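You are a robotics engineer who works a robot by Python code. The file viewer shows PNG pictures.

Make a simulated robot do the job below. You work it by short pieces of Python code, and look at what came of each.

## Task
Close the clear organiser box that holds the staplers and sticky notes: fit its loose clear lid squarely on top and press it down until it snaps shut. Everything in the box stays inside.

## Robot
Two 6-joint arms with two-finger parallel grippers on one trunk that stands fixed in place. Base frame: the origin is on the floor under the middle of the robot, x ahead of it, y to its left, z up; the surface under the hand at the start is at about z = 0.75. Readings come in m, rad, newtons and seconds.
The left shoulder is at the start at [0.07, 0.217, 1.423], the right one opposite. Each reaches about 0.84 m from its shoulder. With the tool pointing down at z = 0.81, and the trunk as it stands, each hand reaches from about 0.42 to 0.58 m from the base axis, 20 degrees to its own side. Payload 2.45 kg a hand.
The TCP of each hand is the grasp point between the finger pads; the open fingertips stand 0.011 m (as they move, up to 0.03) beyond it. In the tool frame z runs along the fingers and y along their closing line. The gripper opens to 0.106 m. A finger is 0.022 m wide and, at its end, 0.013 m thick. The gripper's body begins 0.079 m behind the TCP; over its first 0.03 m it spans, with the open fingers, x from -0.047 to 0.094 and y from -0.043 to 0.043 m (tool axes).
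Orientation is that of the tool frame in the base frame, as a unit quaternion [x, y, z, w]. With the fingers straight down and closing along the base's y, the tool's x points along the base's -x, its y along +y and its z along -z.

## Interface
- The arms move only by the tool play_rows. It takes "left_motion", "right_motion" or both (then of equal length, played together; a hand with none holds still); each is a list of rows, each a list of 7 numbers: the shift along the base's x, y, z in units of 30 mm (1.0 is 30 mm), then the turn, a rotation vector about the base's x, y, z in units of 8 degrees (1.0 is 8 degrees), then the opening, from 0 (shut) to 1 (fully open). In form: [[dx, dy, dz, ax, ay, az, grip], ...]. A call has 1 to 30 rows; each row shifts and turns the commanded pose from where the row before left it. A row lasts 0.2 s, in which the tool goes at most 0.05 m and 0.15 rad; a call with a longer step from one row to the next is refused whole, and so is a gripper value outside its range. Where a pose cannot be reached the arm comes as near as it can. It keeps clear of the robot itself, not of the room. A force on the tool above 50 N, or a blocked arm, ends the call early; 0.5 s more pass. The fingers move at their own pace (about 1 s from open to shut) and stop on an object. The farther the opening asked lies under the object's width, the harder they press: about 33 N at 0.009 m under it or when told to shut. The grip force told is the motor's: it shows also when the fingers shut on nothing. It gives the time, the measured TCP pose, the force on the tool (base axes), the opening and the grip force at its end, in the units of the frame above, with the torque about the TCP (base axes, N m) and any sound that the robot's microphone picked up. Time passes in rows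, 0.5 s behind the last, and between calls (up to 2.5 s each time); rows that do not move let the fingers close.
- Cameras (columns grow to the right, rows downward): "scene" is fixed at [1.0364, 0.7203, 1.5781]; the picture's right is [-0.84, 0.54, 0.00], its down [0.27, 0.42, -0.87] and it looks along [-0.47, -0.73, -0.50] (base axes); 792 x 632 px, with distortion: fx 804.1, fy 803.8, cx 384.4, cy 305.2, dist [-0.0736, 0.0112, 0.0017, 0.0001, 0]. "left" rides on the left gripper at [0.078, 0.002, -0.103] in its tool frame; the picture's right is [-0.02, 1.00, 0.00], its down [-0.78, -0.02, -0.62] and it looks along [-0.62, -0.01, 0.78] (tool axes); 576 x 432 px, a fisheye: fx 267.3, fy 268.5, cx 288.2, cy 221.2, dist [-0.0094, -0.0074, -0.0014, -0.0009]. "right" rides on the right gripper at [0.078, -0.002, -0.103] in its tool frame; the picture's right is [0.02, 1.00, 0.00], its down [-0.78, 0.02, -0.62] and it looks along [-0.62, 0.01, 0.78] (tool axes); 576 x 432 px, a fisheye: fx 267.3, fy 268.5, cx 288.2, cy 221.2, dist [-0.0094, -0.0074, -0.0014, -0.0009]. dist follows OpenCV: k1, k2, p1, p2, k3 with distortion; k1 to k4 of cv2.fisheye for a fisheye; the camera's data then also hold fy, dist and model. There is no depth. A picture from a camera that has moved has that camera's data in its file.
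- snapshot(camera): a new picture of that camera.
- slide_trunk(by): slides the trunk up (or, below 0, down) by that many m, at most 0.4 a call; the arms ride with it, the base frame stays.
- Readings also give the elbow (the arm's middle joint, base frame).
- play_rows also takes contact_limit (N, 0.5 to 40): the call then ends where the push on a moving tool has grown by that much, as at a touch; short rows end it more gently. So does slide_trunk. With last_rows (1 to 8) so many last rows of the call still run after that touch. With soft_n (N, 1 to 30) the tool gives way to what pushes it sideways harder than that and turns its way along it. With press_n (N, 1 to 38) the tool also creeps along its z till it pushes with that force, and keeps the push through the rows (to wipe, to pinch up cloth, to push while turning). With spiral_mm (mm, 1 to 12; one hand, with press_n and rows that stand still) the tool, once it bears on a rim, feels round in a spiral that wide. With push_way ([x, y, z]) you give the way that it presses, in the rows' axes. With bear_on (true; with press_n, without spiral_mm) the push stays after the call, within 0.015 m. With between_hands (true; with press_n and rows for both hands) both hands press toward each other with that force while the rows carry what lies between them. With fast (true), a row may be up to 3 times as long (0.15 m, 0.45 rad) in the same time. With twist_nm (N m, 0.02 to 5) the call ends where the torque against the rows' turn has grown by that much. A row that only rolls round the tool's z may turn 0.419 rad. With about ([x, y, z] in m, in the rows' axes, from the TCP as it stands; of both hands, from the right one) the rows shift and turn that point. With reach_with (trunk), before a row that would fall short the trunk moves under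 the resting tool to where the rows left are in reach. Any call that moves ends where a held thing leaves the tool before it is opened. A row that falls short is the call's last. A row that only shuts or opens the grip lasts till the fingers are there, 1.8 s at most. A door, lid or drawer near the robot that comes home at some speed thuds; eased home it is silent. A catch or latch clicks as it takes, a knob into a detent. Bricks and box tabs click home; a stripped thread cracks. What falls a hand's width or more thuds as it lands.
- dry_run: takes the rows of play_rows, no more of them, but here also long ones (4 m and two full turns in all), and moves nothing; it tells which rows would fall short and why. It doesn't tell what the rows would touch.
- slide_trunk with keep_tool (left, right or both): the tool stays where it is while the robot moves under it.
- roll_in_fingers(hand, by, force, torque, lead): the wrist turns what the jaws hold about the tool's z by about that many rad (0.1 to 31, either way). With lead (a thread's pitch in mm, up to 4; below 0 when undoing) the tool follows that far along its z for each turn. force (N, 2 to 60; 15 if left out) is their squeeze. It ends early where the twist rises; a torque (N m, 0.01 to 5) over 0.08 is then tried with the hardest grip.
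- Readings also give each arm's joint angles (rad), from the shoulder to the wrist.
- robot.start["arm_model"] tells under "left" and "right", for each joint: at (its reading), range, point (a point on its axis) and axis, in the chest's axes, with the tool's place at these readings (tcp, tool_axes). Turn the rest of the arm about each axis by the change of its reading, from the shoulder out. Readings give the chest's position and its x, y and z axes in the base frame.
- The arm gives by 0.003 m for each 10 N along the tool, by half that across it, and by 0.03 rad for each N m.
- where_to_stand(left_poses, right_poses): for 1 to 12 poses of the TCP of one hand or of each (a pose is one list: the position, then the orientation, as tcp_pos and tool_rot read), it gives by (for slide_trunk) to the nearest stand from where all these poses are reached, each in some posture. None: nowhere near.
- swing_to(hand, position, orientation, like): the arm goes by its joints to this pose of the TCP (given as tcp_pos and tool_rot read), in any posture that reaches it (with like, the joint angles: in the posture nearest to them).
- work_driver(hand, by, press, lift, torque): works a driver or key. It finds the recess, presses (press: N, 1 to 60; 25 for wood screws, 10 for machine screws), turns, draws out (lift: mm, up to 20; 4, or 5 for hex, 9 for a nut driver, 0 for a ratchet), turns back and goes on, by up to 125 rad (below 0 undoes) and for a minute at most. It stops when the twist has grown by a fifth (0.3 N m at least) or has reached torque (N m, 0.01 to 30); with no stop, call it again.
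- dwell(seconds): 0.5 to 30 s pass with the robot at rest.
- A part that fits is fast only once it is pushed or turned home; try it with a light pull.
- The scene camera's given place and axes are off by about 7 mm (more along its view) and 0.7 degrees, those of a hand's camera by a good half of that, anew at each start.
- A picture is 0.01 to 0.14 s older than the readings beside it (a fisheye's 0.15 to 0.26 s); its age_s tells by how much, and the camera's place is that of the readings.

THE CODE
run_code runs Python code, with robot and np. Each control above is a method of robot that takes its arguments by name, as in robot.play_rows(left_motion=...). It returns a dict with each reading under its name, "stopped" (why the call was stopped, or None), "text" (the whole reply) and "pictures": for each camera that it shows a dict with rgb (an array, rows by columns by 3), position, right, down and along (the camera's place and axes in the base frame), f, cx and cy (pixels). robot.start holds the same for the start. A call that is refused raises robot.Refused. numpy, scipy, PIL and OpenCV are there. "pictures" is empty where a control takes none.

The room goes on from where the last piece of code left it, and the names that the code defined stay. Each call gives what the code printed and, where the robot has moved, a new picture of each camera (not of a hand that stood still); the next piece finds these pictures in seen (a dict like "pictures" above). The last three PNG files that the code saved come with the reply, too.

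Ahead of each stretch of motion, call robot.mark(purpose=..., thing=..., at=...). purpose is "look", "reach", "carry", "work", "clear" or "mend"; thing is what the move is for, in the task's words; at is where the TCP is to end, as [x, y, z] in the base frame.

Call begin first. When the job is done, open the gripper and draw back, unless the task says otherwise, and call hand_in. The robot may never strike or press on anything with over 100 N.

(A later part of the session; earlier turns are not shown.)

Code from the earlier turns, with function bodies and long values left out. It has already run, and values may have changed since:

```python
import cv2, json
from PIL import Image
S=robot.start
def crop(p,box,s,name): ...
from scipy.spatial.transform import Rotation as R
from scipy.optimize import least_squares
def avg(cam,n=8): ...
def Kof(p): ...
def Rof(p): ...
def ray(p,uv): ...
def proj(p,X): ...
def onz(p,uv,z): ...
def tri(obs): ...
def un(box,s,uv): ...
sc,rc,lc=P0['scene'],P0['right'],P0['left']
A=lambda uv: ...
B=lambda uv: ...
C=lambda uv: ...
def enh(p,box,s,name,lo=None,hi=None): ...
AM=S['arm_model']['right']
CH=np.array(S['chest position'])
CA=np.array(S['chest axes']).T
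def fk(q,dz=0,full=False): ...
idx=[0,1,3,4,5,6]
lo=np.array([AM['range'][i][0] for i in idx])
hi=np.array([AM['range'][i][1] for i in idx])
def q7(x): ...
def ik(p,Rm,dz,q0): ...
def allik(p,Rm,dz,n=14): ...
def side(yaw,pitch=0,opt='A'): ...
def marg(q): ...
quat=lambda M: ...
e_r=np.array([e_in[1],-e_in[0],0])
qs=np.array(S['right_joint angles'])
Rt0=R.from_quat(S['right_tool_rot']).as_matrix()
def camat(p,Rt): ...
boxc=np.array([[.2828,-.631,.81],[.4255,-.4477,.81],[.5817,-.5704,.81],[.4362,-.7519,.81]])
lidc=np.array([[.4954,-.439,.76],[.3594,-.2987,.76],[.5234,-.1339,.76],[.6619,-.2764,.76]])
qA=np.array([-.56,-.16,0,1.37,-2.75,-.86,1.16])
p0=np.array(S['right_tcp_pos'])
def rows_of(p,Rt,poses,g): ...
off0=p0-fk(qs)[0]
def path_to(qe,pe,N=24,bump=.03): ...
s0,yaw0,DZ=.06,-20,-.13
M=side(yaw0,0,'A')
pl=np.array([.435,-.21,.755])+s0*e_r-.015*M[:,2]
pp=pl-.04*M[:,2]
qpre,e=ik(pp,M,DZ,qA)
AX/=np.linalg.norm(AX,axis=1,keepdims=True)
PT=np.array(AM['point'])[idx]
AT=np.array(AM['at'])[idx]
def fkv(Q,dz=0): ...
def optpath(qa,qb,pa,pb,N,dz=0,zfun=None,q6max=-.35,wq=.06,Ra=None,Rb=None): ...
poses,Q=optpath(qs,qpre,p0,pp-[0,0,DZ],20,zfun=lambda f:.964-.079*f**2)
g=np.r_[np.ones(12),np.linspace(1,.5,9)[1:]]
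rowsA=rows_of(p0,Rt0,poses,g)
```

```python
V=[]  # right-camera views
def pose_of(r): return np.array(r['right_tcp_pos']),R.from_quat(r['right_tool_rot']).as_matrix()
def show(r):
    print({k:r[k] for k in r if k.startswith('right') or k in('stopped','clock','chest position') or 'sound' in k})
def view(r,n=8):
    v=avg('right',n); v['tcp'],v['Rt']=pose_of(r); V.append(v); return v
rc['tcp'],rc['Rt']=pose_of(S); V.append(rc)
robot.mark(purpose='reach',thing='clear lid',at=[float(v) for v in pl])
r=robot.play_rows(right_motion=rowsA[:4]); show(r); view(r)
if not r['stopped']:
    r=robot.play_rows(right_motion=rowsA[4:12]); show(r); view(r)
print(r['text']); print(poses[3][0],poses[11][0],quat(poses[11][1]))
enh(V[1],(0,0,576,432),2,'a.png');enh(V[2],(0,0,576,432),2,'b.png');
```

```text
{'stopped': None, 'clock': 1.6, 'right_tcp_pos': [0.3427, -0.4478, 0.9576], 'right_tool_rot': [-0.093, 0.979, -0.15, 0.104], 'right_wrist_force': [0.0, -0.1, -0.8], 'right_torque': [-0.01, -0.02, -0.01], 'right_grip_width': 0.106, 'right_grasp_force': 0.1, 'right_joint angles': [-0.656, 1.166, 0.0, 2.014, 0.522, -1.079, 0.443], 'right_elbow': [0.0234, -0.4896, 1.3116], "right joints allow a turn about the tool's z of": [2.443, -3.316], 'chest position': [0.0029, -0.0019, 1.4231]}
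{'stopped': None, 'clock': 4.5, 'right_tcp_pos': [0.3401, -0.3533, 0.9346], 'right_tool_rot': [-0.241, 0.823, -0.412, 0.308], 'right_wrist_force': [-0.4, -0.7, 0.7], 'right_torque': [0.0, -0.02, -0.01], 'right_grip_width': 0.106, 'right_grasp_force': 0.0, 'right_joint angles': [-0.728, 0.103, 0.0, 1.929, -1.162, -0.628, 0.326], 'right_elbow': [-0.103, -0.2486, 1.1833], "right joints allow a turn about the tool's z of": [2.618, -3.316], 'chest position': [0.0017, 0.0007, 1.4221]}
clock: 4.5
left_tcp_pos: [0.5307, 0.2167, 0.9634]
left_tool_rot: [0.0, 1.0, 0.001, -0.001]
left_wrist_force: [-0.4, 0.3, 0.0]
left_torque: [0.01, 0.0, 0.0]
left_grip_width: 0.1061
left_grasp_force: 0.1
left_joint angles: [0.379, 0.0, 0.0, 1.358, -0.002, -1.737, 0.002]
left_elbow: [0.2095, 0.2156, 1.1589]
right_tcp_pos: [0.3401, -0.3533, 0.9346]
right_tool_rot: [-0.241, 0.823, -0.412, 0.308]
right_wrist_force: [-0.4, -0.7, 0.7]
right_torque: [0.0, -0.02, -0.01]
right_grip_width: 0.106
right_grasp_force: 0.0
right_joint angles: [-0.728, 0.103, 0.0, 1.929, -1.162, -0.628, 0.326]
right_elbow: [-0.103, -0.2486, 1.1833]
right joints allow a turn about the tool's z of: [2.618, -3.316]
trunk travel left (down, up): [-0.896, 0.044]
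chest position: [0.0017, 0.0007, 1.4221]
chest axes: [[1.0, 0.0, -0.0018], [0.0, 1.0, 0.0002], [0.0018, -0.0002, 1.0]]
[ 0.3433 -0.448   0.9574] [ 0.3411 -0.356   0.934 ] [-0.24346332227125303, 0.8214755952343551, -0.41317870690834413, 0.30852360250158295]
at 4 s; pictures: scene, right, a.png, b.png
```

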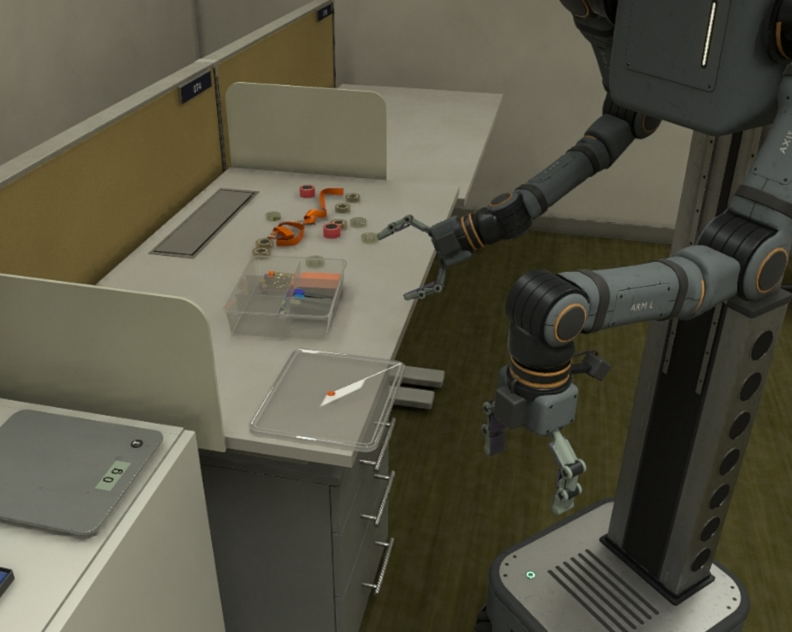

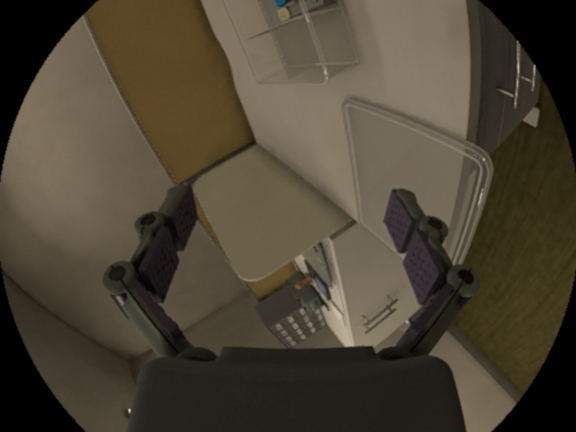

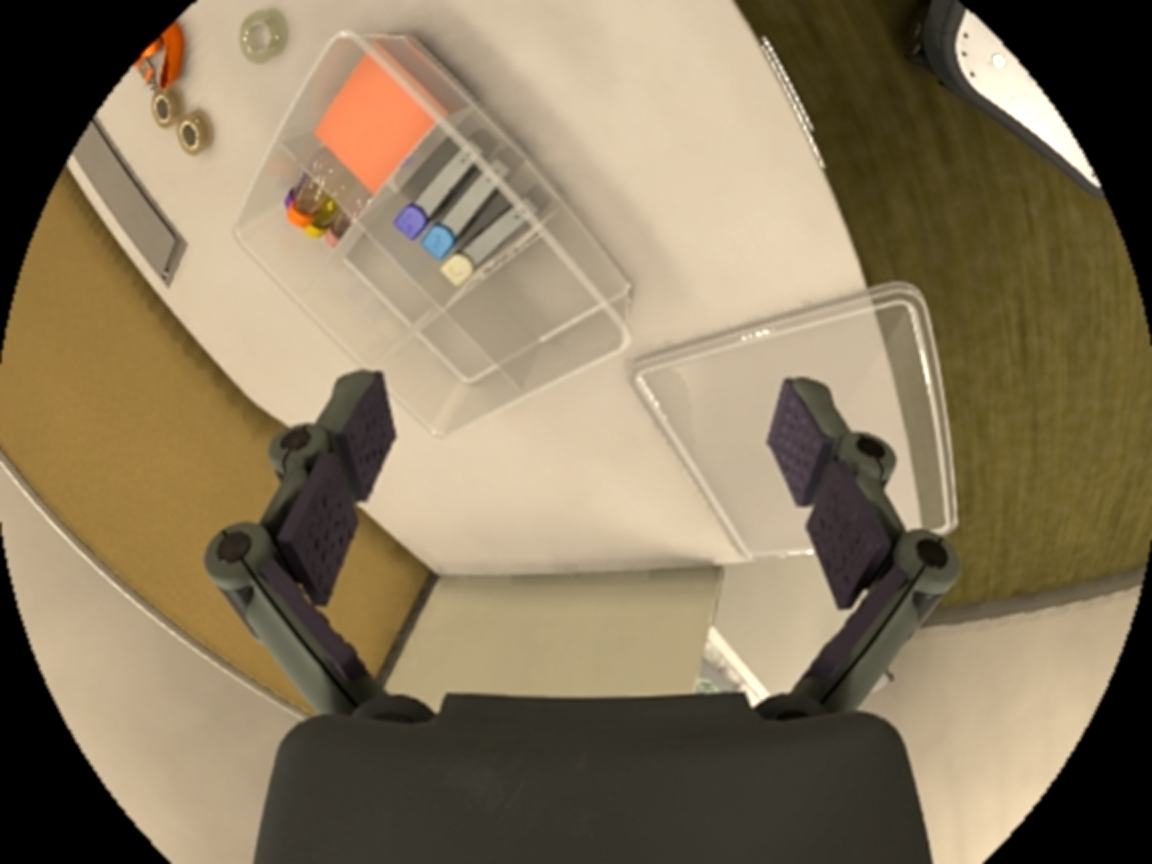

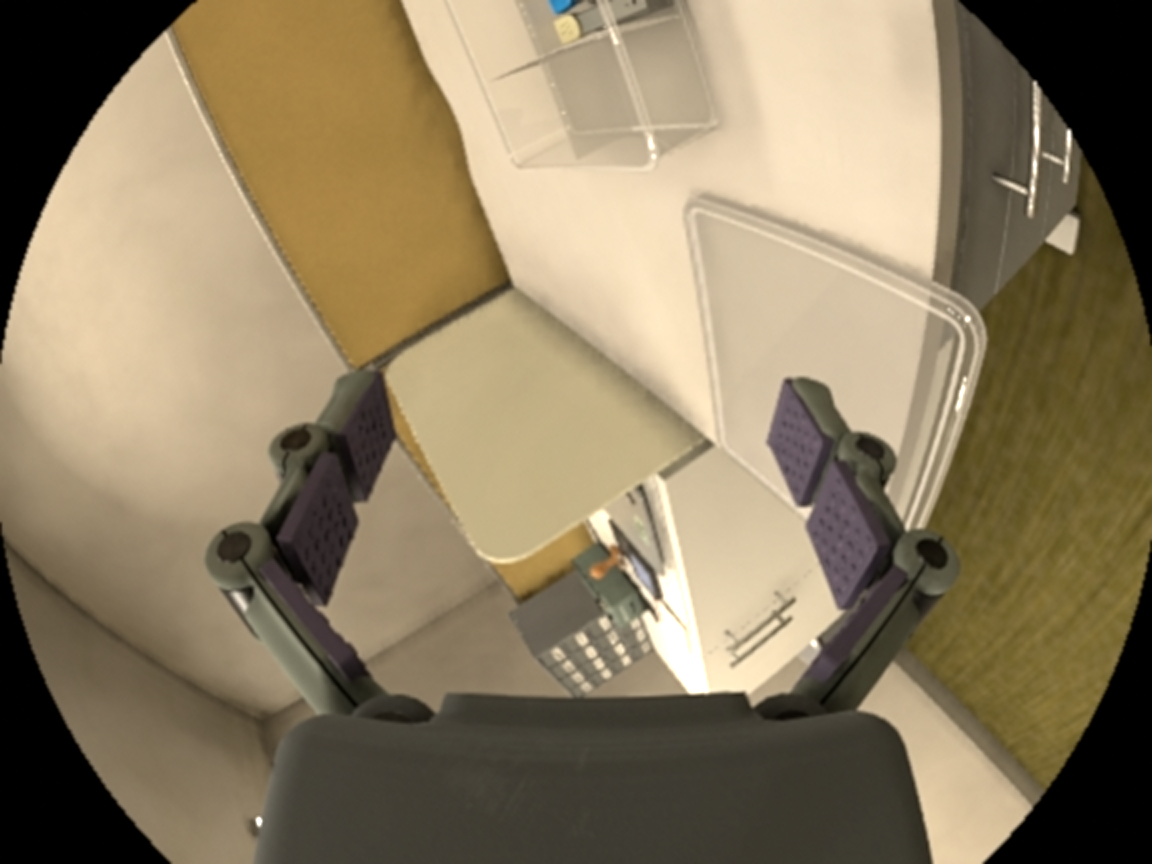

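```python
r=robot.play_rows(right_motion=rowsA[12:]); show(r); view(r)
print(poses[-1][0],quat(poses[-1][1]))
enh(V[3],(0,0,576,432),2,'a.png');
for v in V: print(v['Rt'].T@(v['position']-v['tcp']), R.from_matrix(v['Rt'].T@Rof(v)).as_rotvec())
```

```text
{'stopped': None, 'clock': 6.7, 'right_tcp_pos': [0.3393, -0.231, 0.8861], 'right_tool_rot': [-0.406, 0.579, -0.579, 0.406], 'right_wrist_force': [-0.7, 0.0, -0.4], 'right_torque': [-0.02, -0.02, -0.05], 'right_grip_width': 0.0526, 'right_grasp_force': 0.0, 'right_joint angles': [-0.515, -0.136, 0.0, 1.21, -2.796, -0.946, 1.239], 'right_elbow': [-0.0515, -0.178, 1.1498], "right joints allow a turn about the tool's z of": [1.745, -4.189], 'chest position': [0.0017, 0.001, 1.4221]}
[ 0.3405 -0.2332  0.885 ] [-0.40557979008220135, 0.5792279665670689, -0.5792279629682597, 0.40557978689660623]
[ 0.0773 -0.0013 -0.1048] [-0.5268 -0.5151  1.4864]
[ 0.0769 -0.003  -0.1028] [-0.5302 -0.5159  1.4886]
[ 0.0766 -0.0031 -0.1035] [-0.5307 -0.5181  1.4847]
[ 0.077  -0.0021 -0.1029] [-0.5291 -0.518   1.486 ]
at 7 s; pictures: scene, right, a.png
```

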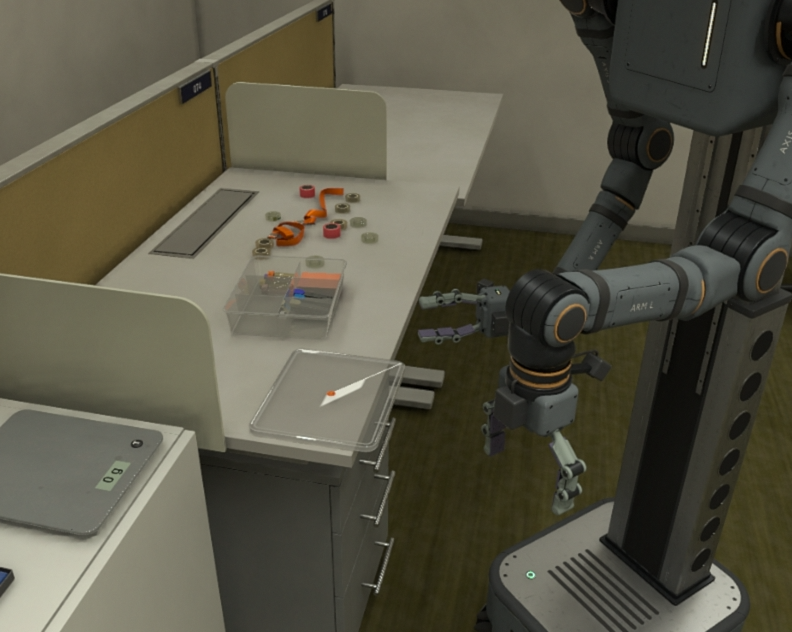

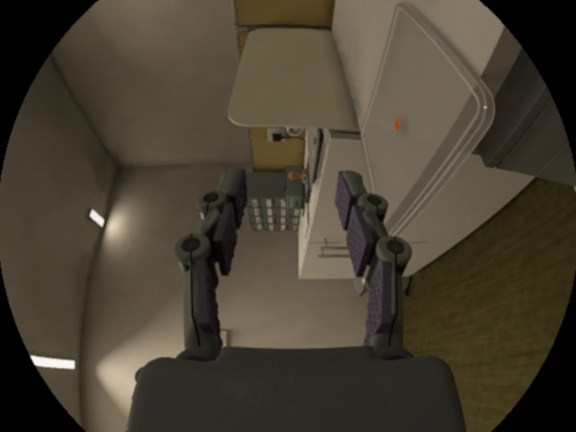

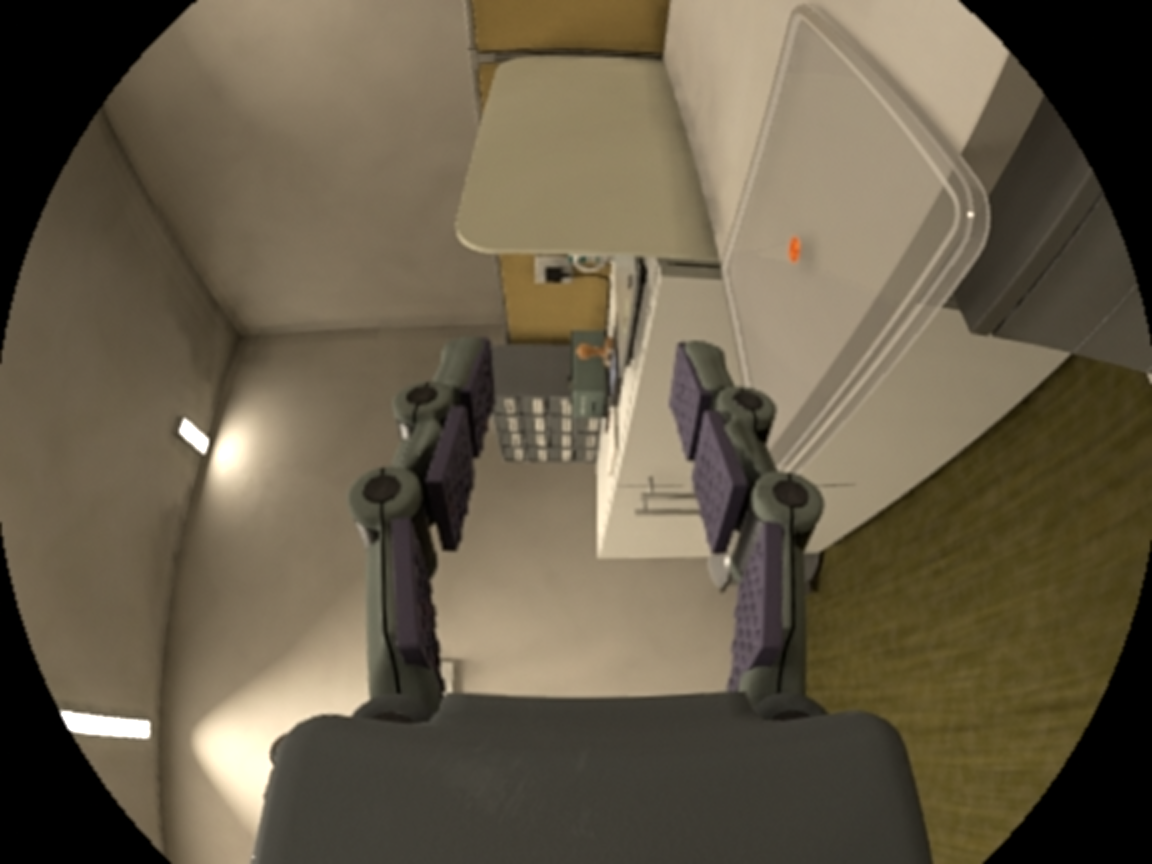

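```python
enh(V[3],(430,40,510,170),9,'a.png');enh(V[2],(440,125,505,220),11,'b.png');enh(V[2],(215,0,370,100),8,'c.png');
for k in range(3):
    p=robot.snapshot(camera='right'); print(p['pictures']['right']['position'],p['pictures']['right']['along'],[k for k in p])
print(r['pictures']['right']['position'])
sc1=avg('scene',12)
```

```text
[ 0.2163 -0.2683  0.8882] [ 0.9483  0.3174 -0.0132] ['stopped', 'text', 'taken', 'pictures']
[ 0.2163 -0.2683  0.8882] [ 0.9483  0.3174 -0.0132] ['stopped', 'text', 'taken', 'pictures']
[ 0.2163 -0.2683  0.8882] [ 0.9483  0.3174 -0.0132] ['stopped', 'text', 'taken', 'pictures']
Traceback (most recent call last):
  File "code15", line 5, in <module>
    print(r['pictures']['right']['position'])
          ~~~~~~~~~~~~~^^^^^^^^^
KeyError: 'right'
at 7 s; pictures: a.png, b.png, c.png
```

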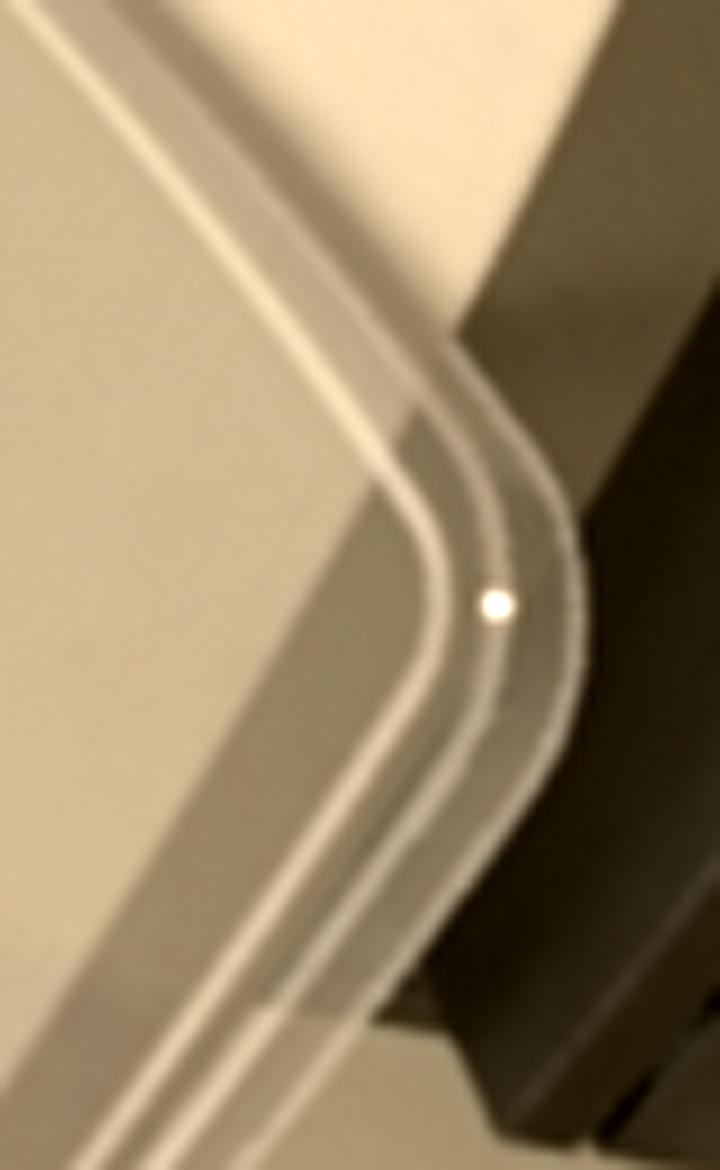

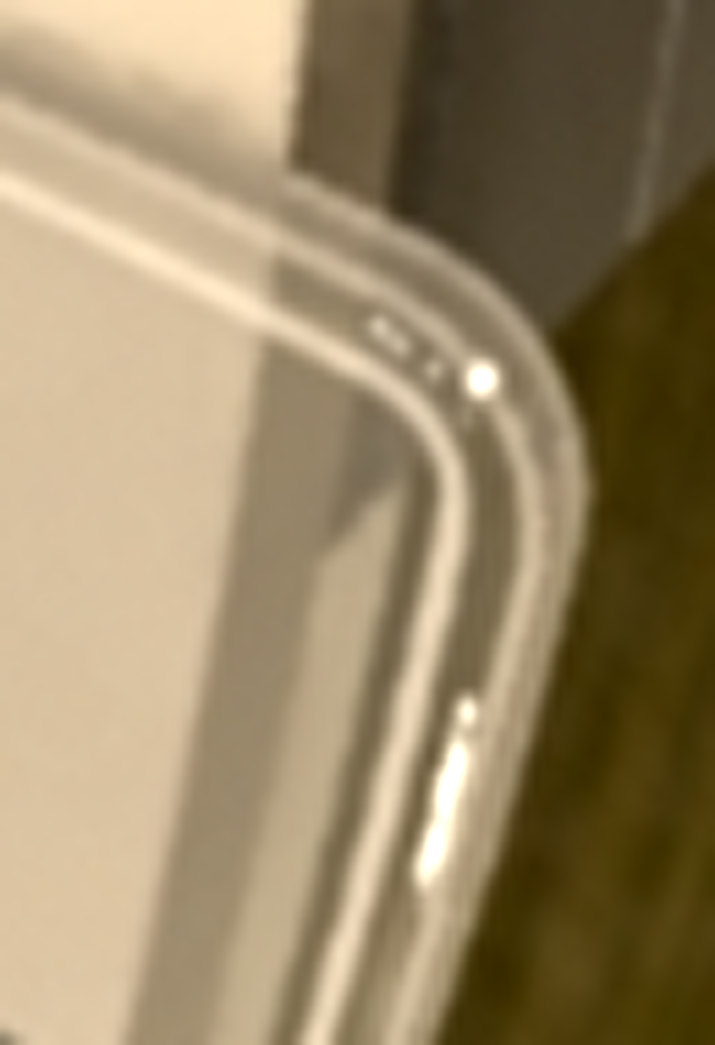

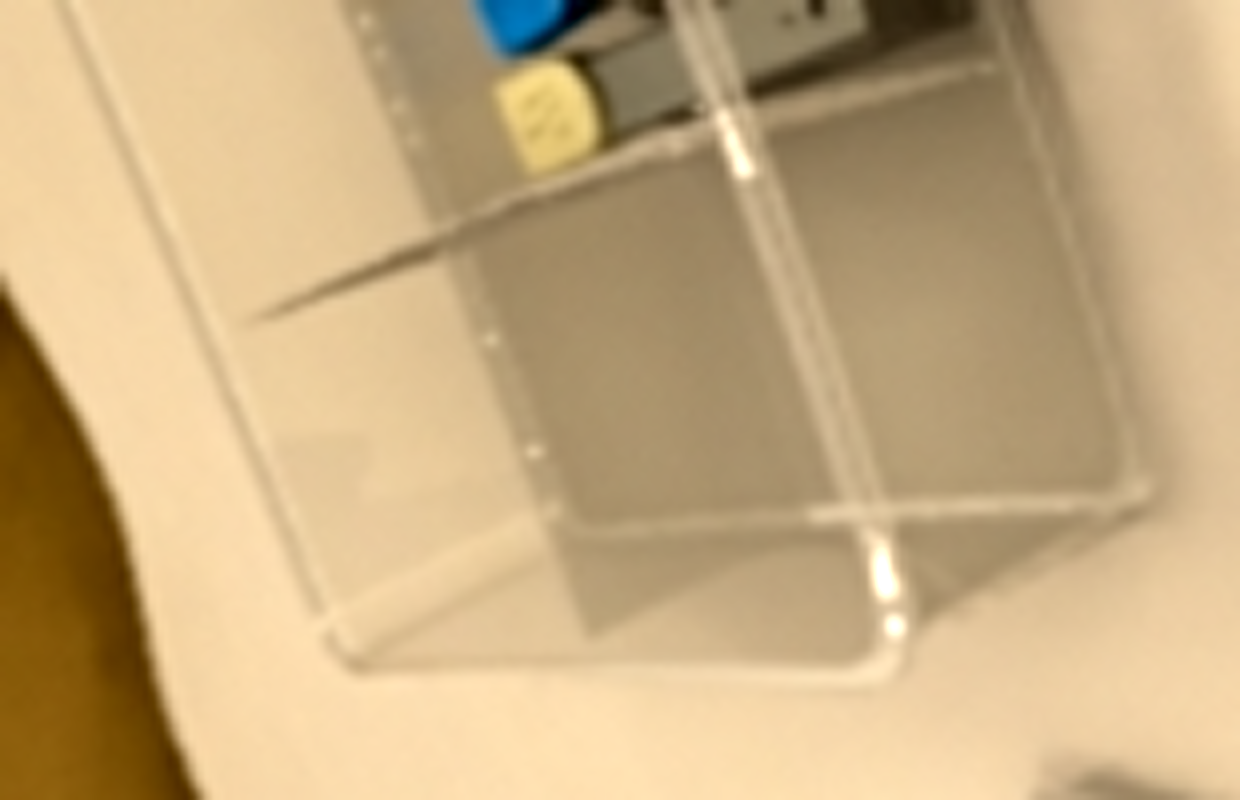

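```python
from scipy.ndimage import map_coordinates, gaussian_filter1d
sc1=avg('scene',12)
enh(sc1,(240,175,390,275),8,'a.png');enh(V[0],(0,70,150,200),8,'b.png');enh(V[1],(40,0,190,150),8,'c.png');
```

```text
at 7 s; pictures: a.png, b.png, c.png
```

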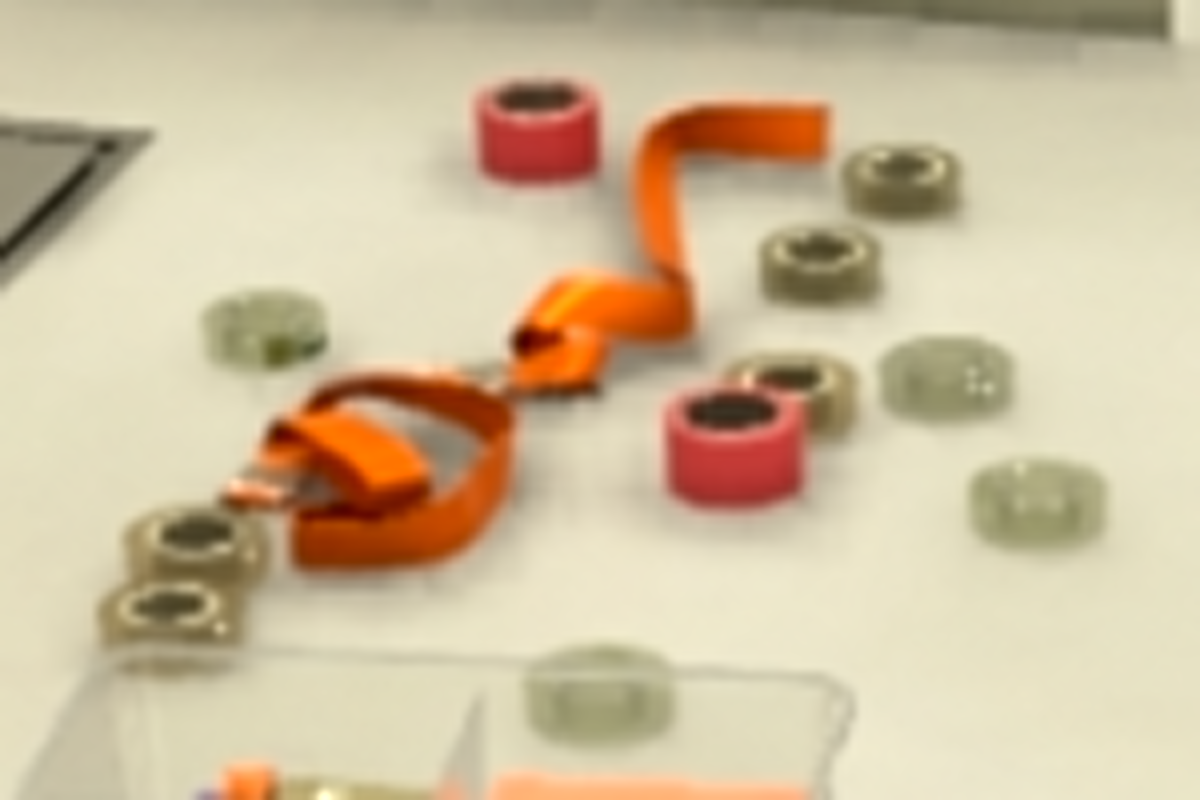

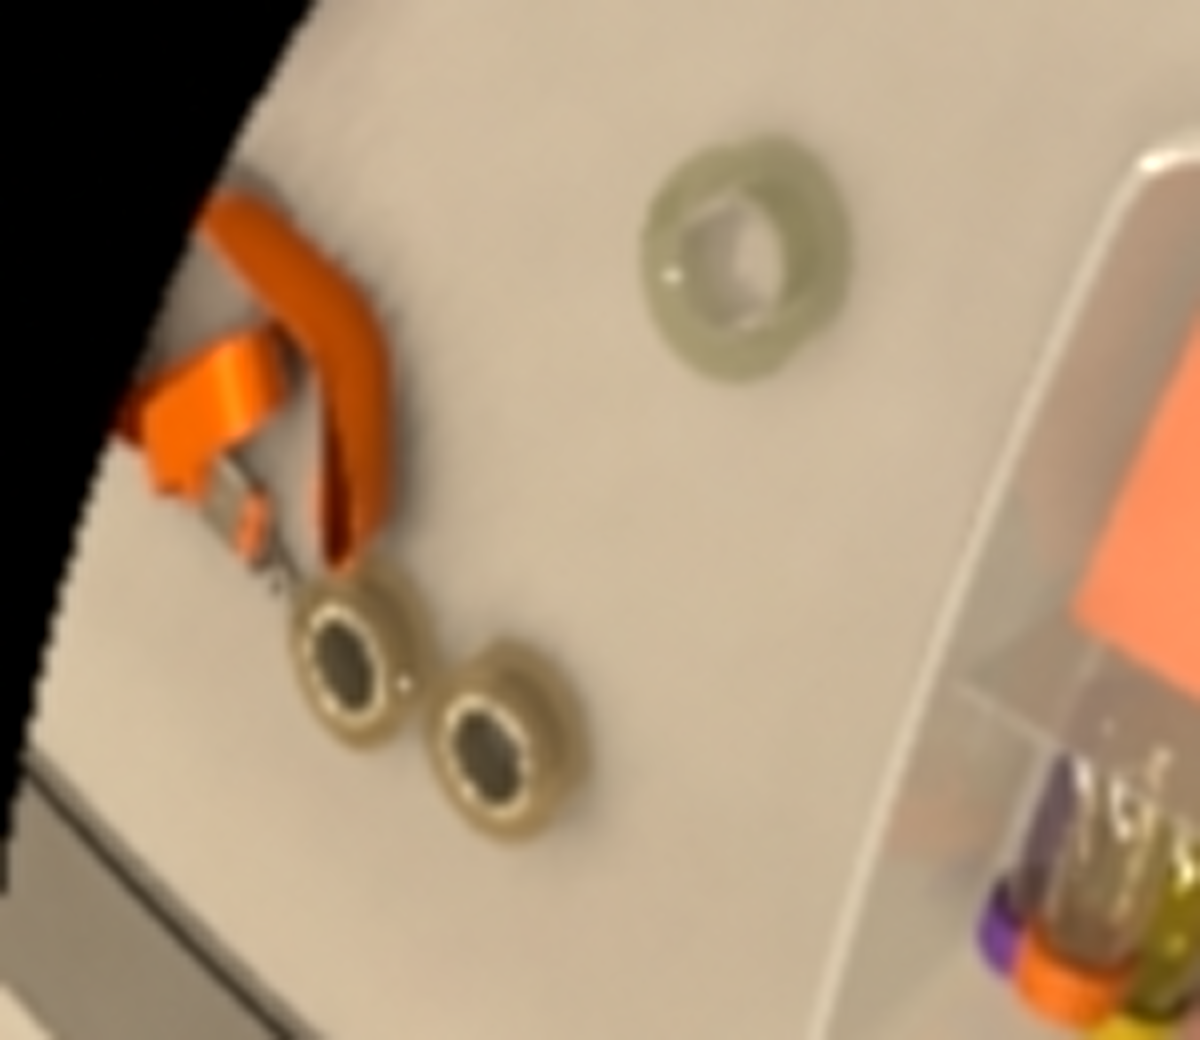

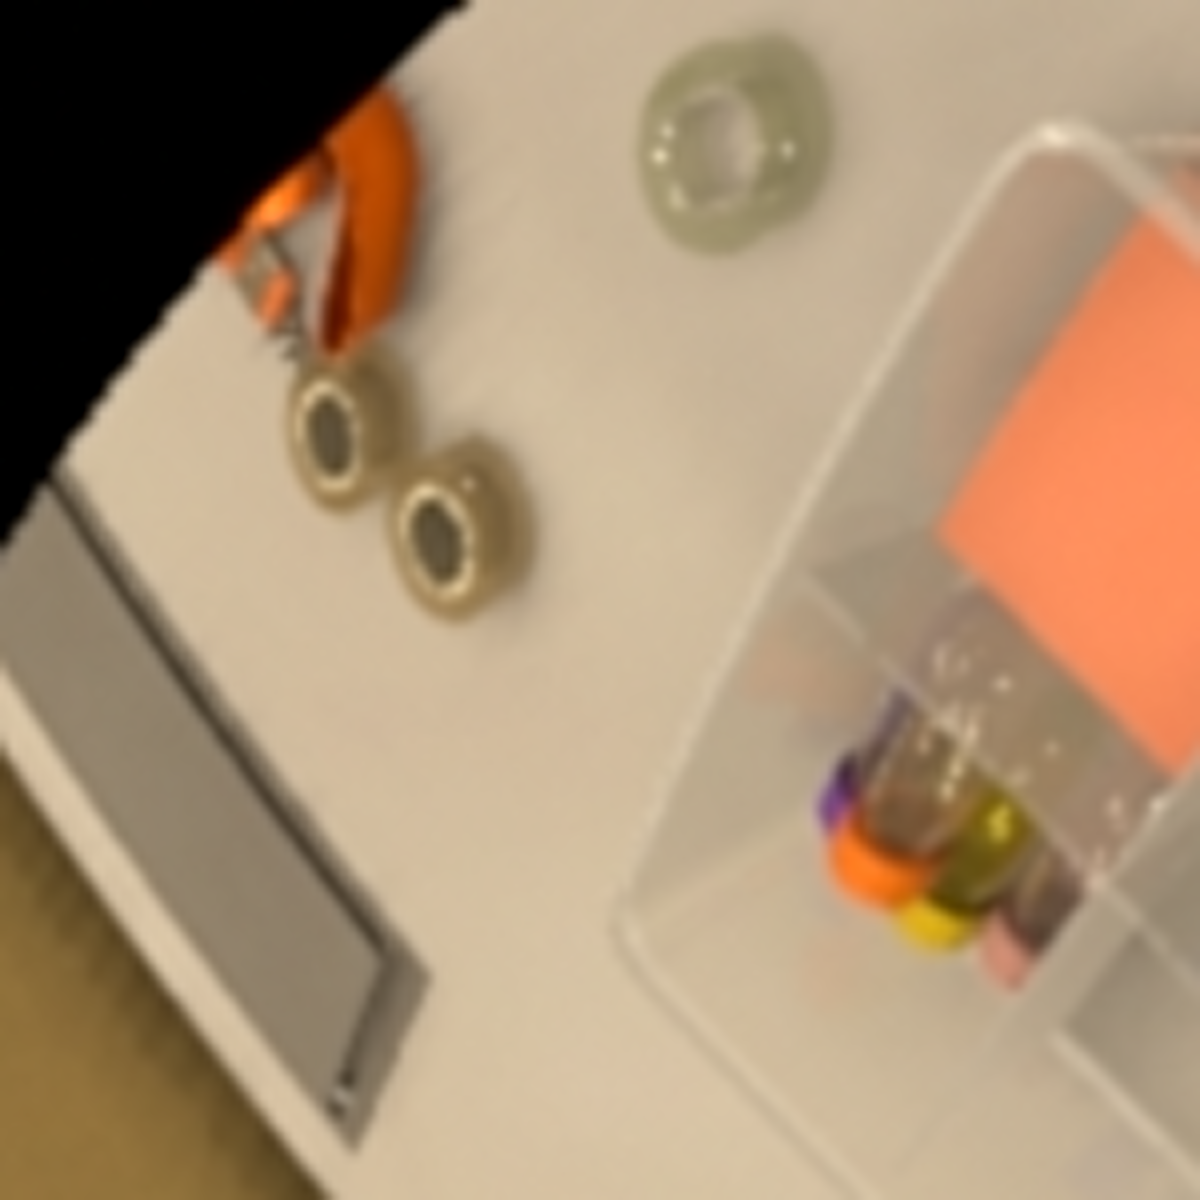

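```python
def rr(a,b,r,ns=24,nc=4):
    # rounded rectangle, local u (inward, half a), v (left, half b)
    P=[];T=[];side_=[]
    for k,(ca,cb) in enumerate(((1,1),(-1,1),(-1,-1),(1,-1))):
        c=np.array([ca*(a-r),cb*(b-r)])
        for t in (np.arange(nc)+.5)/nc:
            an=(k+t)*np.pi/2; P.append(c+r*np.array([np.cos(an),np.sin(an)]));T.append([-np.sin(an),np.cos(an)]);side_.append(-1)
        an=(k+1)*np.pi/2; n=np.array([np.cos(an),np.sin(an)]); tt=np.array([-n[1],n[0]]); L=2*((a-r) if k%2==0 else (b-r))
        for t in (np.arange(ns)+.5)/ns: P.append(c+r*n+tt*L*t);T.append(tt);side_.append(k)   # 0 left,1 near,2 right,3 far
    return np.c_[np.array(P),np.zeros(len(P))],np.c_[np.array(T),np.zeros(len(P))],np.array(side_)
def Rz(a): return R.from_rotvec([0,0,a]).as_matrix()
def dotc(p,uv,w=9):
    x,y=int(round(uv[0])),int(round(uv[1])); a=p['rgbf'][y-w:y+w+1,x-w:x+w+1]
    m=(a[...,0]-a[...,1])/(a.sum(2)+1); m=np.clip((m-np.median(m))/(m.max()-np.median(m))-.3,0,.4); Y,X=np.mgrid[-w:w+1,-w:w+1]
    return np.array([x+(m*X).sum()/m.sum(),y+(m*Y).sum()/m.sum()])
CAM={'s':sc1,'l':lc,0:V[0],1:V[1],2:V[2],3:V[3]}
def adj(p,e):
    c={k:p[k] for k in('f','fy','cx','cy','dist','model')}; Rc=Rof(p); R2=Rc@R.from_rotvec(e[3:]).as_matrix()
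    c.update(position=p['position']+Rc@e[:3],right=R2[:,0],down=R2[:,1],along=R2[:,2]); 
    if 'rgbf' in p: c['rgbf']=p['rgbf'];c['rgb']=p['rgb']
    return c
def cam(k,X):
    if k=='s': return adj(CAM[k],X['es'])
    if k=='l': return adj(CAM[k],X['el'])
    return adj(CAM[k],X['eh']+X['e%d'%k])
a_=lambda uv:un((240,175),8,uv);b_=lambda uv:un((0,70),8,uv);c_=lambda uv:un((40,0),8,uv)
PTS={'t1':{'s':a_((196,534)),0:b_((345,665)),1:c_((331,434))},'t2':{'s':a_((171,605)),0:b_((488,756)),1:c_((436,542))},
 't3':{'s':a_((600,695)),0:b_((747,257)),1:c_((736,142))},
 'dot':{'s':dotc(sc1,(330.6,392.9)),'l':dotc(lc,(18.6,148.8),7),3:dotc(V[3],(397.5,124.5))},
 'dc':{'s':un((240,335),7,(784,848)),'l':un((0,80),7,(511,540))},
 'h1':{'s':(192.5,257.5),1:c_((430,978))},'h2':{'s':(149,253.5),1:c_((355,1152))},
 'cc':{'s':(194.5,432),'l':(63,266),3:(329,138)}}
PW={'t1':.3,'t2':.3,'t3':.4,'dot':.3,'dc':.7,'h1':1.5,'h2':1.5,'cc':1.5}
X={'es':np.zeros(6),'el':np.zeros(6),'eh':np.zeros(6),'lid':np.array([.51,-.28,np.radians(-45.5)]),'box':np.array([.431,-.6,np.radians(-38)]),
   'L1':np.array([.099,.118,.009,.764]),'L2':np.array([.104,.123,.014,.761]),'L3':np.array([.105,.124,.015,.751]),'B':np.array([.101,.119,.011,.81])}
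for k in range(4): X['e%d'%k]=np.zeros(6)
for n,o in PTS.items(): X[n]=tri([(CAM[k],uv) for k,uv in o.items()])[0]
def curve(n,X):
    a,b,r_,z=X[n]; ps=X['box'] if n[0]=='B' else X['lid']; P,T,sd=rr(a,b,r_); Rm=Rz(ps[2])
    return P@Rm.T+[ps[0],ps[1],z],T@Rm.T,sd
def corners(n,X):
    a,b,r_,z=X[n]; ps=X['box'] if n[0]=='B' else X['lid']; d=r_*.293
    return np.array([[ca*(a-d),cb*(b-d),0] for ca,cb in((1,1),(-1,1),(-1,-1),(1,-1))])@Rz(ps[2]).T+[ps[0],ps[1],z]
# corner order: far-left, near-left, near-right, far-right
h=lambda uv:un((0,0),2,uv)
CO=[('B','s',2,A((728,153))),('B','s',1,A((645,432))),('B','s',0,A((125,405))),('B','s',3,A((272,132))),
 ('B',0,2,B((335,142))),('B',0,1,B((1200,715))),('B',0,0,B((765,1122))),('B',0,3,B((105,742))),
 ('B',1,2,h((345,33))),('B',1,1,h((627,343))),('B',1,0,h((438,435))),('B',1,3,h((235,232))),('B',2,1,h((654,165))),('B',2,0,h((517,165))),
 ('L1',0,3,C((148,565))),('L1',0,2,C((690,175))),('L1',0,1,C((915,625))),('L1',0,0,C((505,888))),
 ('L1',1,3,h((638,375))),('L1',1,2,h((908,300))),('L1',2,3,h((691,211))),('L1',2,2,un((440,125),11,(430,420))),('L1',3,2,un((430,40),9,(440,600))),('L1',3,3,h((800,18))),
 ('L1','l',1,un((0,80),7,(443,420))),('L1','l',0,un((0,80),7,(345,935))),('L1','s',1,un((240,335),7,(915,757))),('L1','s',2,un((240,335),7,(1120,203)))]
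OBS=[]
def solve(X,wco,fixed=()):
    keys=[k for k in X if k not in fixed]; sz=[len(X[k]) for k in keys]; X0={k:v.copy() for k,v in X.items()}
    def unpack(x):
        Y=dict(X0);i=0
        for k,n in zip(keys,sz): Y[k]=x[i:i+n];i+=n
        return Y
    def res(x):
        Y=unpack(x); cs={k:cam(k,Y) for k in CAM}; out=[]
        for n,o in PTS.items():
            for k,uv in o.items(): out.append((proj(cs[k],Y[n])[0]-uv)/PW[n])
        if wco:
            for n,k,i,uv in CO: out.append((proj(cs[k],corners(n,Y)[i])[0]-uv)*wco)
        cv={n:curve(n,Y)[0] for n in set(o[0] for o in OBS)}
        for n,k,ii,uv,nn,w in OBS:
            e=((proj(cs[k],cv[n][ii])-uv)*nn).sum(1); out.append(w*np.sign(e)*.5*np.sqrt(np.log1p((e/.5)**2)))
        out+=[Y['es']/[.005,.005,.01,.008,.008,.008],Y['eh']/[.003,.003,.004,.005,.005,.005],Y['el']/[.003,.003,.004,.005,.005,.005]]
        out+=[Y['e%d'%k]/[.0005,.0005,.0005,.0015,.0015,.0015] for k in CAM if isinstance(k,int)]
        out+=[(Y[n]-X0[n])/[.02,.02,.003,.02] for n in('L1','L2','L3','B')]
        out.append((Y['dot'][:2]-Y['lid'][:2])/.001)
        return np.concatenate(out)
    r=least_squares(res,np.concatenate([X[k] for k in keys]),x_scale=.003,max_nfev=12)
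    print('cost',r.cost,len(r.fun)); return {k:np.array(v) for k,v in unpack(r.x).items()}
X=solve(X,1.)
for k,v in X.items(): print(k,v)
for n,o in PTS.items(): print(n,{k:np.round(proj(cam(k,X),X[n])[0]-uv,1) for k,uv in o.items()})
```

```text
cost 17.384743473919656 158
es [ 0.0001  0.0003 -0.0092  0.0023 -0.0085 -0.0015]
el [-0.0003  0.0005  0.0012  0.0012  0.0003 -0.0019]
eh [-0.0001  0.0012 -0.0043 -0.0003  0.0005 -0.0013]
lid [ 0.5164 -0.2891 -0.7813]
box [ 0.4399 -0.6076 -0.6644]
L1 [0.1005 0.119  0.009  0.7575]
L2 [0.104 0.123 0.014 0.761]
L3 [0.105 0.124 0.015 0.751]
B [0.1034 0.1229 0.011  0.8077]
e0 [ 0.0001 -0.0001  0.0005 -0.0001  0.0006  0.0013]
e1 [-0.0001  0.0004 -0.0002 -0.0007 -0.0007 -0.0011]
e2 [ 0.0001 -0.0001 -0.0002  0.0007  0.0003  0.0001]
e3 [-0.0001 -0.0001 -0.0001  0.     -0.0002 -0.0004]
t1 [ 0.3567 -0.9162  0.7612]
t2 [ 0.3844 -0.8727  0.7623]
t3 [ 0.2976 -0.767   0.7534]
dot [ 0.517  -0.2897  0.7578]
dc [ 0.5645 -0.1356  0.7492]
h1 [ 0.5278 -0.9454  0.7495]
h2 [ 0.6082 -1.024   0.7502]
cc [ 0.7723 -0.263   0.7999]
t1 {'s': array([-0.1, -0.1]), 0: array([ 0.2, -0.2]), 1: array([-0.2,  0.2])}
t2 {'s': array([-0. , -0.1]), 0: array([0., 0.]), 1: array([ 0., -0.])}
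t3 {'s': array([0.1, 0.1]), 0: array([0. , 0.1]), 1: array([-0.1, -0.1])}
dot {'s': array([0.2, 0.1]), 'l': array([-0.1,  0.1]), 3: array([-0., -0.])}
dc {'s': array([-0.1, -0.2]), 'l': array([ 0.2, -0.1])}
h1 {'s': array([0.2, 0.6]), 1: array([-0.6,  0.2])}
h2 {'s': array([0. , 0.1]), 1: array([-0.1,  0.1])}
cc {'s': array([-0.8, -1. ]), 'l': array([ 0.8, -1.4]), 3: array([-0.2,  0.7])}
at 7 s; pictures: none, as the robot has not moved
```

```python
def gmask(p,name):
    m=np.zeros((432,576),np.uint8)
    polys={'open':[[(160,183),(200,180),(203,225),(180,290),(165,312),(200,342),(380,342),(418,305),(380,222),(390,183),(420,186),(452,220),(452,258),(486,270),(476,305),(440,355),(470,380),(470,432),(120,432),(130,360),(150,352),(98,285),(105,258),(130,255),(130,215)]],
           'half':[[(218,165),(250,165),(250,210),(235,275),(222,280),(224,343),(362,343),(365,280),(352,277),(332,200),(336,166),(365,168),(392,198),(390,232),(416,245),(408,355),(470,365),(470,432),(120,432),(130,360),(180,352),(172,240),(193,225),(193,195)]]}
    if name in polys: cv2.fillPoly(m,[np.array(q,np.int32) for q in polys[name]],1)
    Y,Xg=np.mgrid[:432,:576]; m[np.hypot(Xg-288,Y-221)>280]=1
    return m
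MASK={0:gmask(0,'open'),1:gmask(0,'open'),2:gmask(0,'open'),3:gmask(0,'half'),'l':gmask(0,'open'),'s':np.zeros((632,792),np.uint8)}
def ridge(c,P,T,mask,w=2.,thr=1.2,sign=1,edge=False):
    g=c['rgbf'].mean(2); uv=proj(c,P); t=proj(c,P+T*.001)-uv; t/=np.linalg.norm(t,axis=1,keepdims=True); n=np.c_[-t[:,1],t[:,0]]
    s=np.arange(-w-4,w+4.01,.1); ii=[];U=[];Nn=[]
    for i in range(len(P)):
        x,y=uv[i]
        if not(4<x<g.shape[1]-5 and 4<y<g.shape[0]-5) or mask[int(y),int(x)]: continue
        pr=np.mean([map_coordinates(g,[y+s*n[i,1]+d*t[i,1],x+s*n[i,0]+d*t[i,0]],order=1,mode='nearest') for d in(-1.5,-.75,0,.75,1.5)],0)
        d2=sign*(gaussian_filter1d(pr,5,mode='nearest')-gaussian_filter1d(pr,13,mode='nearest'))
        if edge: d2=np.abs(gaussian_filter1d(pr,6,order=1,mode='nearest'))*10
        ok=np.where(np.abs(s)<=w)[0]; j=ok[np.argmax(d2[ok])]
        if j in(ok[0],ok[-1]) or d2[j]<thr: continue
        ii.append(i);U.append(uv[i]+s[j]*n[i]);Nn.append(n[i])
    return np.array(ii,int),np.array(U).reshape(-1,2),np.array(Nn).reshape(-1,2)
USE={'L1':{0:(0,1,2,3,-1),1:(0,1,2,3,-1),2:(0,1,2,3,-1),3:(0,1,2,3,-1),'l':(0,1,3,-1),'s':(1,)},
     'L2':{0:(1,2),1:(1,2),2:(1,2),3:(1,2),'l':(0,1),'s':(0,1,3,2)},'L3':{2:(1,),3:(1,)},
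     'B':{0:(0,1,2,3,-1),1:(0,1,2,3,-1),2:(0,1,3,-1),'s':(0,1)}}
def collect(X,w):
    OBS.clear()
    for n,u in USE.items():
        P,T,sd=curve(n,X)
        for k,ss in u.items():
            sel=np.isin(sd,ss)
            if n in('L2','L3') and k in(2,3): sel[56:60]=True
            if n=='L3': sel[60:62]=True
            sel=np.where(sel)[0]
            ii,U,Nn=ridge(cam(k,X),P[sel],T[sel],MASK[k],w,thr=.8)
            if len(ii): OBS.append((n,k,sel[ii],U,Nn,1.5))
def overlay(c,box,s,name,curves,pts=()):
    a=np.ascontiguousarray(enh(c,box,s,None))
    cols=[(255,0,0),(0,160,0),(0,0,255),(255,0,255),(0,200,200),(0,0,0)]
    for P,col in zip(curves,cols):
        for u in (proj(c,P)-box[:2]+.5)*s-.5:
            if np.abs(u).max()<5000: cv2.circle(a,(int(round(u[0])),int(round(u[1]))),2,col,-1)
    for U in pts:
        for u in (U-box[:2]+.5)*s-.5: cv2.circle(a,(int(round(u[0])),int(round(u[1]))),1,(0,0,0),-1)
    Image.fromarray(a).save(name)
X['L2'][3]=.757;X['L3'][3]=.750;X['L2'][:2]=[.1045,.123];X['L3'][:2]=[.105,.1235]
for w in(2.5,2,1.5):
    collect(X,w); X=solve(X,.1)
for k,v in X.items(): print(k,v)
for n,k,ii,uv,nn,w in OBS:
    e=((proj(cam(k,X),curve(n,X)[0][ii])-uv)*nn).sum(1); print(n,k,len(ii),round(e.mean(),2),round(e.std(),2))
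cs=[curve(n,X)[0] for n in('L1','L2','L3','B')]
overlay(cam(3,X),(350,0,510,250),5,'a.png',cs);overlay(cam(1,X),(105,5,330,230),5,'b.png',cs);overlay(cam('s',X),(215,245,420,460),6,'c.png',cs)
```

```text
cost 172.60251428547377 1157
cost 81.32130980172175 1215
cost 67.41885101431414 1197
es [-0.0008 -0.0053 -0.0168 -0.0012 -0.0076 -0.0041]
el [-0.0008 -0.0002  0.0014  0.0011  0.0014 -0.0023]
eh [-0.0001  0.0009 -0.0026 -0.0032  0.0019 -0.0011]
lid [ 0.5169 -0.2881 -0.783 ]
box [ 0.4395 -0.6052 -0.6603]
L1 [0.0997 0.1184 0.0106 0.7576]
L2 [0.1076 0.126  0.0176 0.7577]
L3 [0.108  0.1265 0.0178 0.7582]
B [0.1017 0.1229 0.0159 0.8081]
e0 [-0.0002 -0.      0.0013  0.0001  0.0004  0.0015]
e1 [ 0.0003  0.0006 -0.0012 -0.0013 -0.0001 -0.0014]
e2 [ 0.0001 -0.0005 -0.0004  0.001  -0.001  -0.0005]
e3 [-0.0002 -0.0001  0.0002 -0.0001  0.0008  0.0003]
t1 [ 0.3586 -0.9133  0.761 ]
t2 [ 0.3861 -0.8701  0.7622]
t3 [ 0.2994 -0.7641  0.7541]
dot [ 0.5172 -0.2884  0.7578]
dc [ 0.5643 -0.1351  0.7489]
h1 [ 0.53   -0.943   0.7491]
h2 [ 0.6107 -1.0216  0.7496]
cc [ 0.7732 -0.2623  0.7992]
L1 0 91 -0.04 0.21
L1 1 91 0.08 0.4
L1 2 84 -0.0 0.17
L1 3 91 -0.04 0.13
L1 l 56 0.0 0.09
L1 s 24 0.1 0.07
L2 0 45 -0.0 0.1
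L2 1 45 -0.03 0.06
L2 2 41 -0.05 0.1
L2 3 37 0.11 0.22
L2 l 34 -0.04 0.07
L2 s 67 0.07 0.34
L3 2 19 0.02 0.1
L3 3 26 -0.01 0.16
B 0 98 -0.13 0.3
B 1 104 0.06 0.23
B 2 47 -0.15 0.72
B s 39 0.04 0.33
at 7 s; pictures: a.png, b.png, c.png
```

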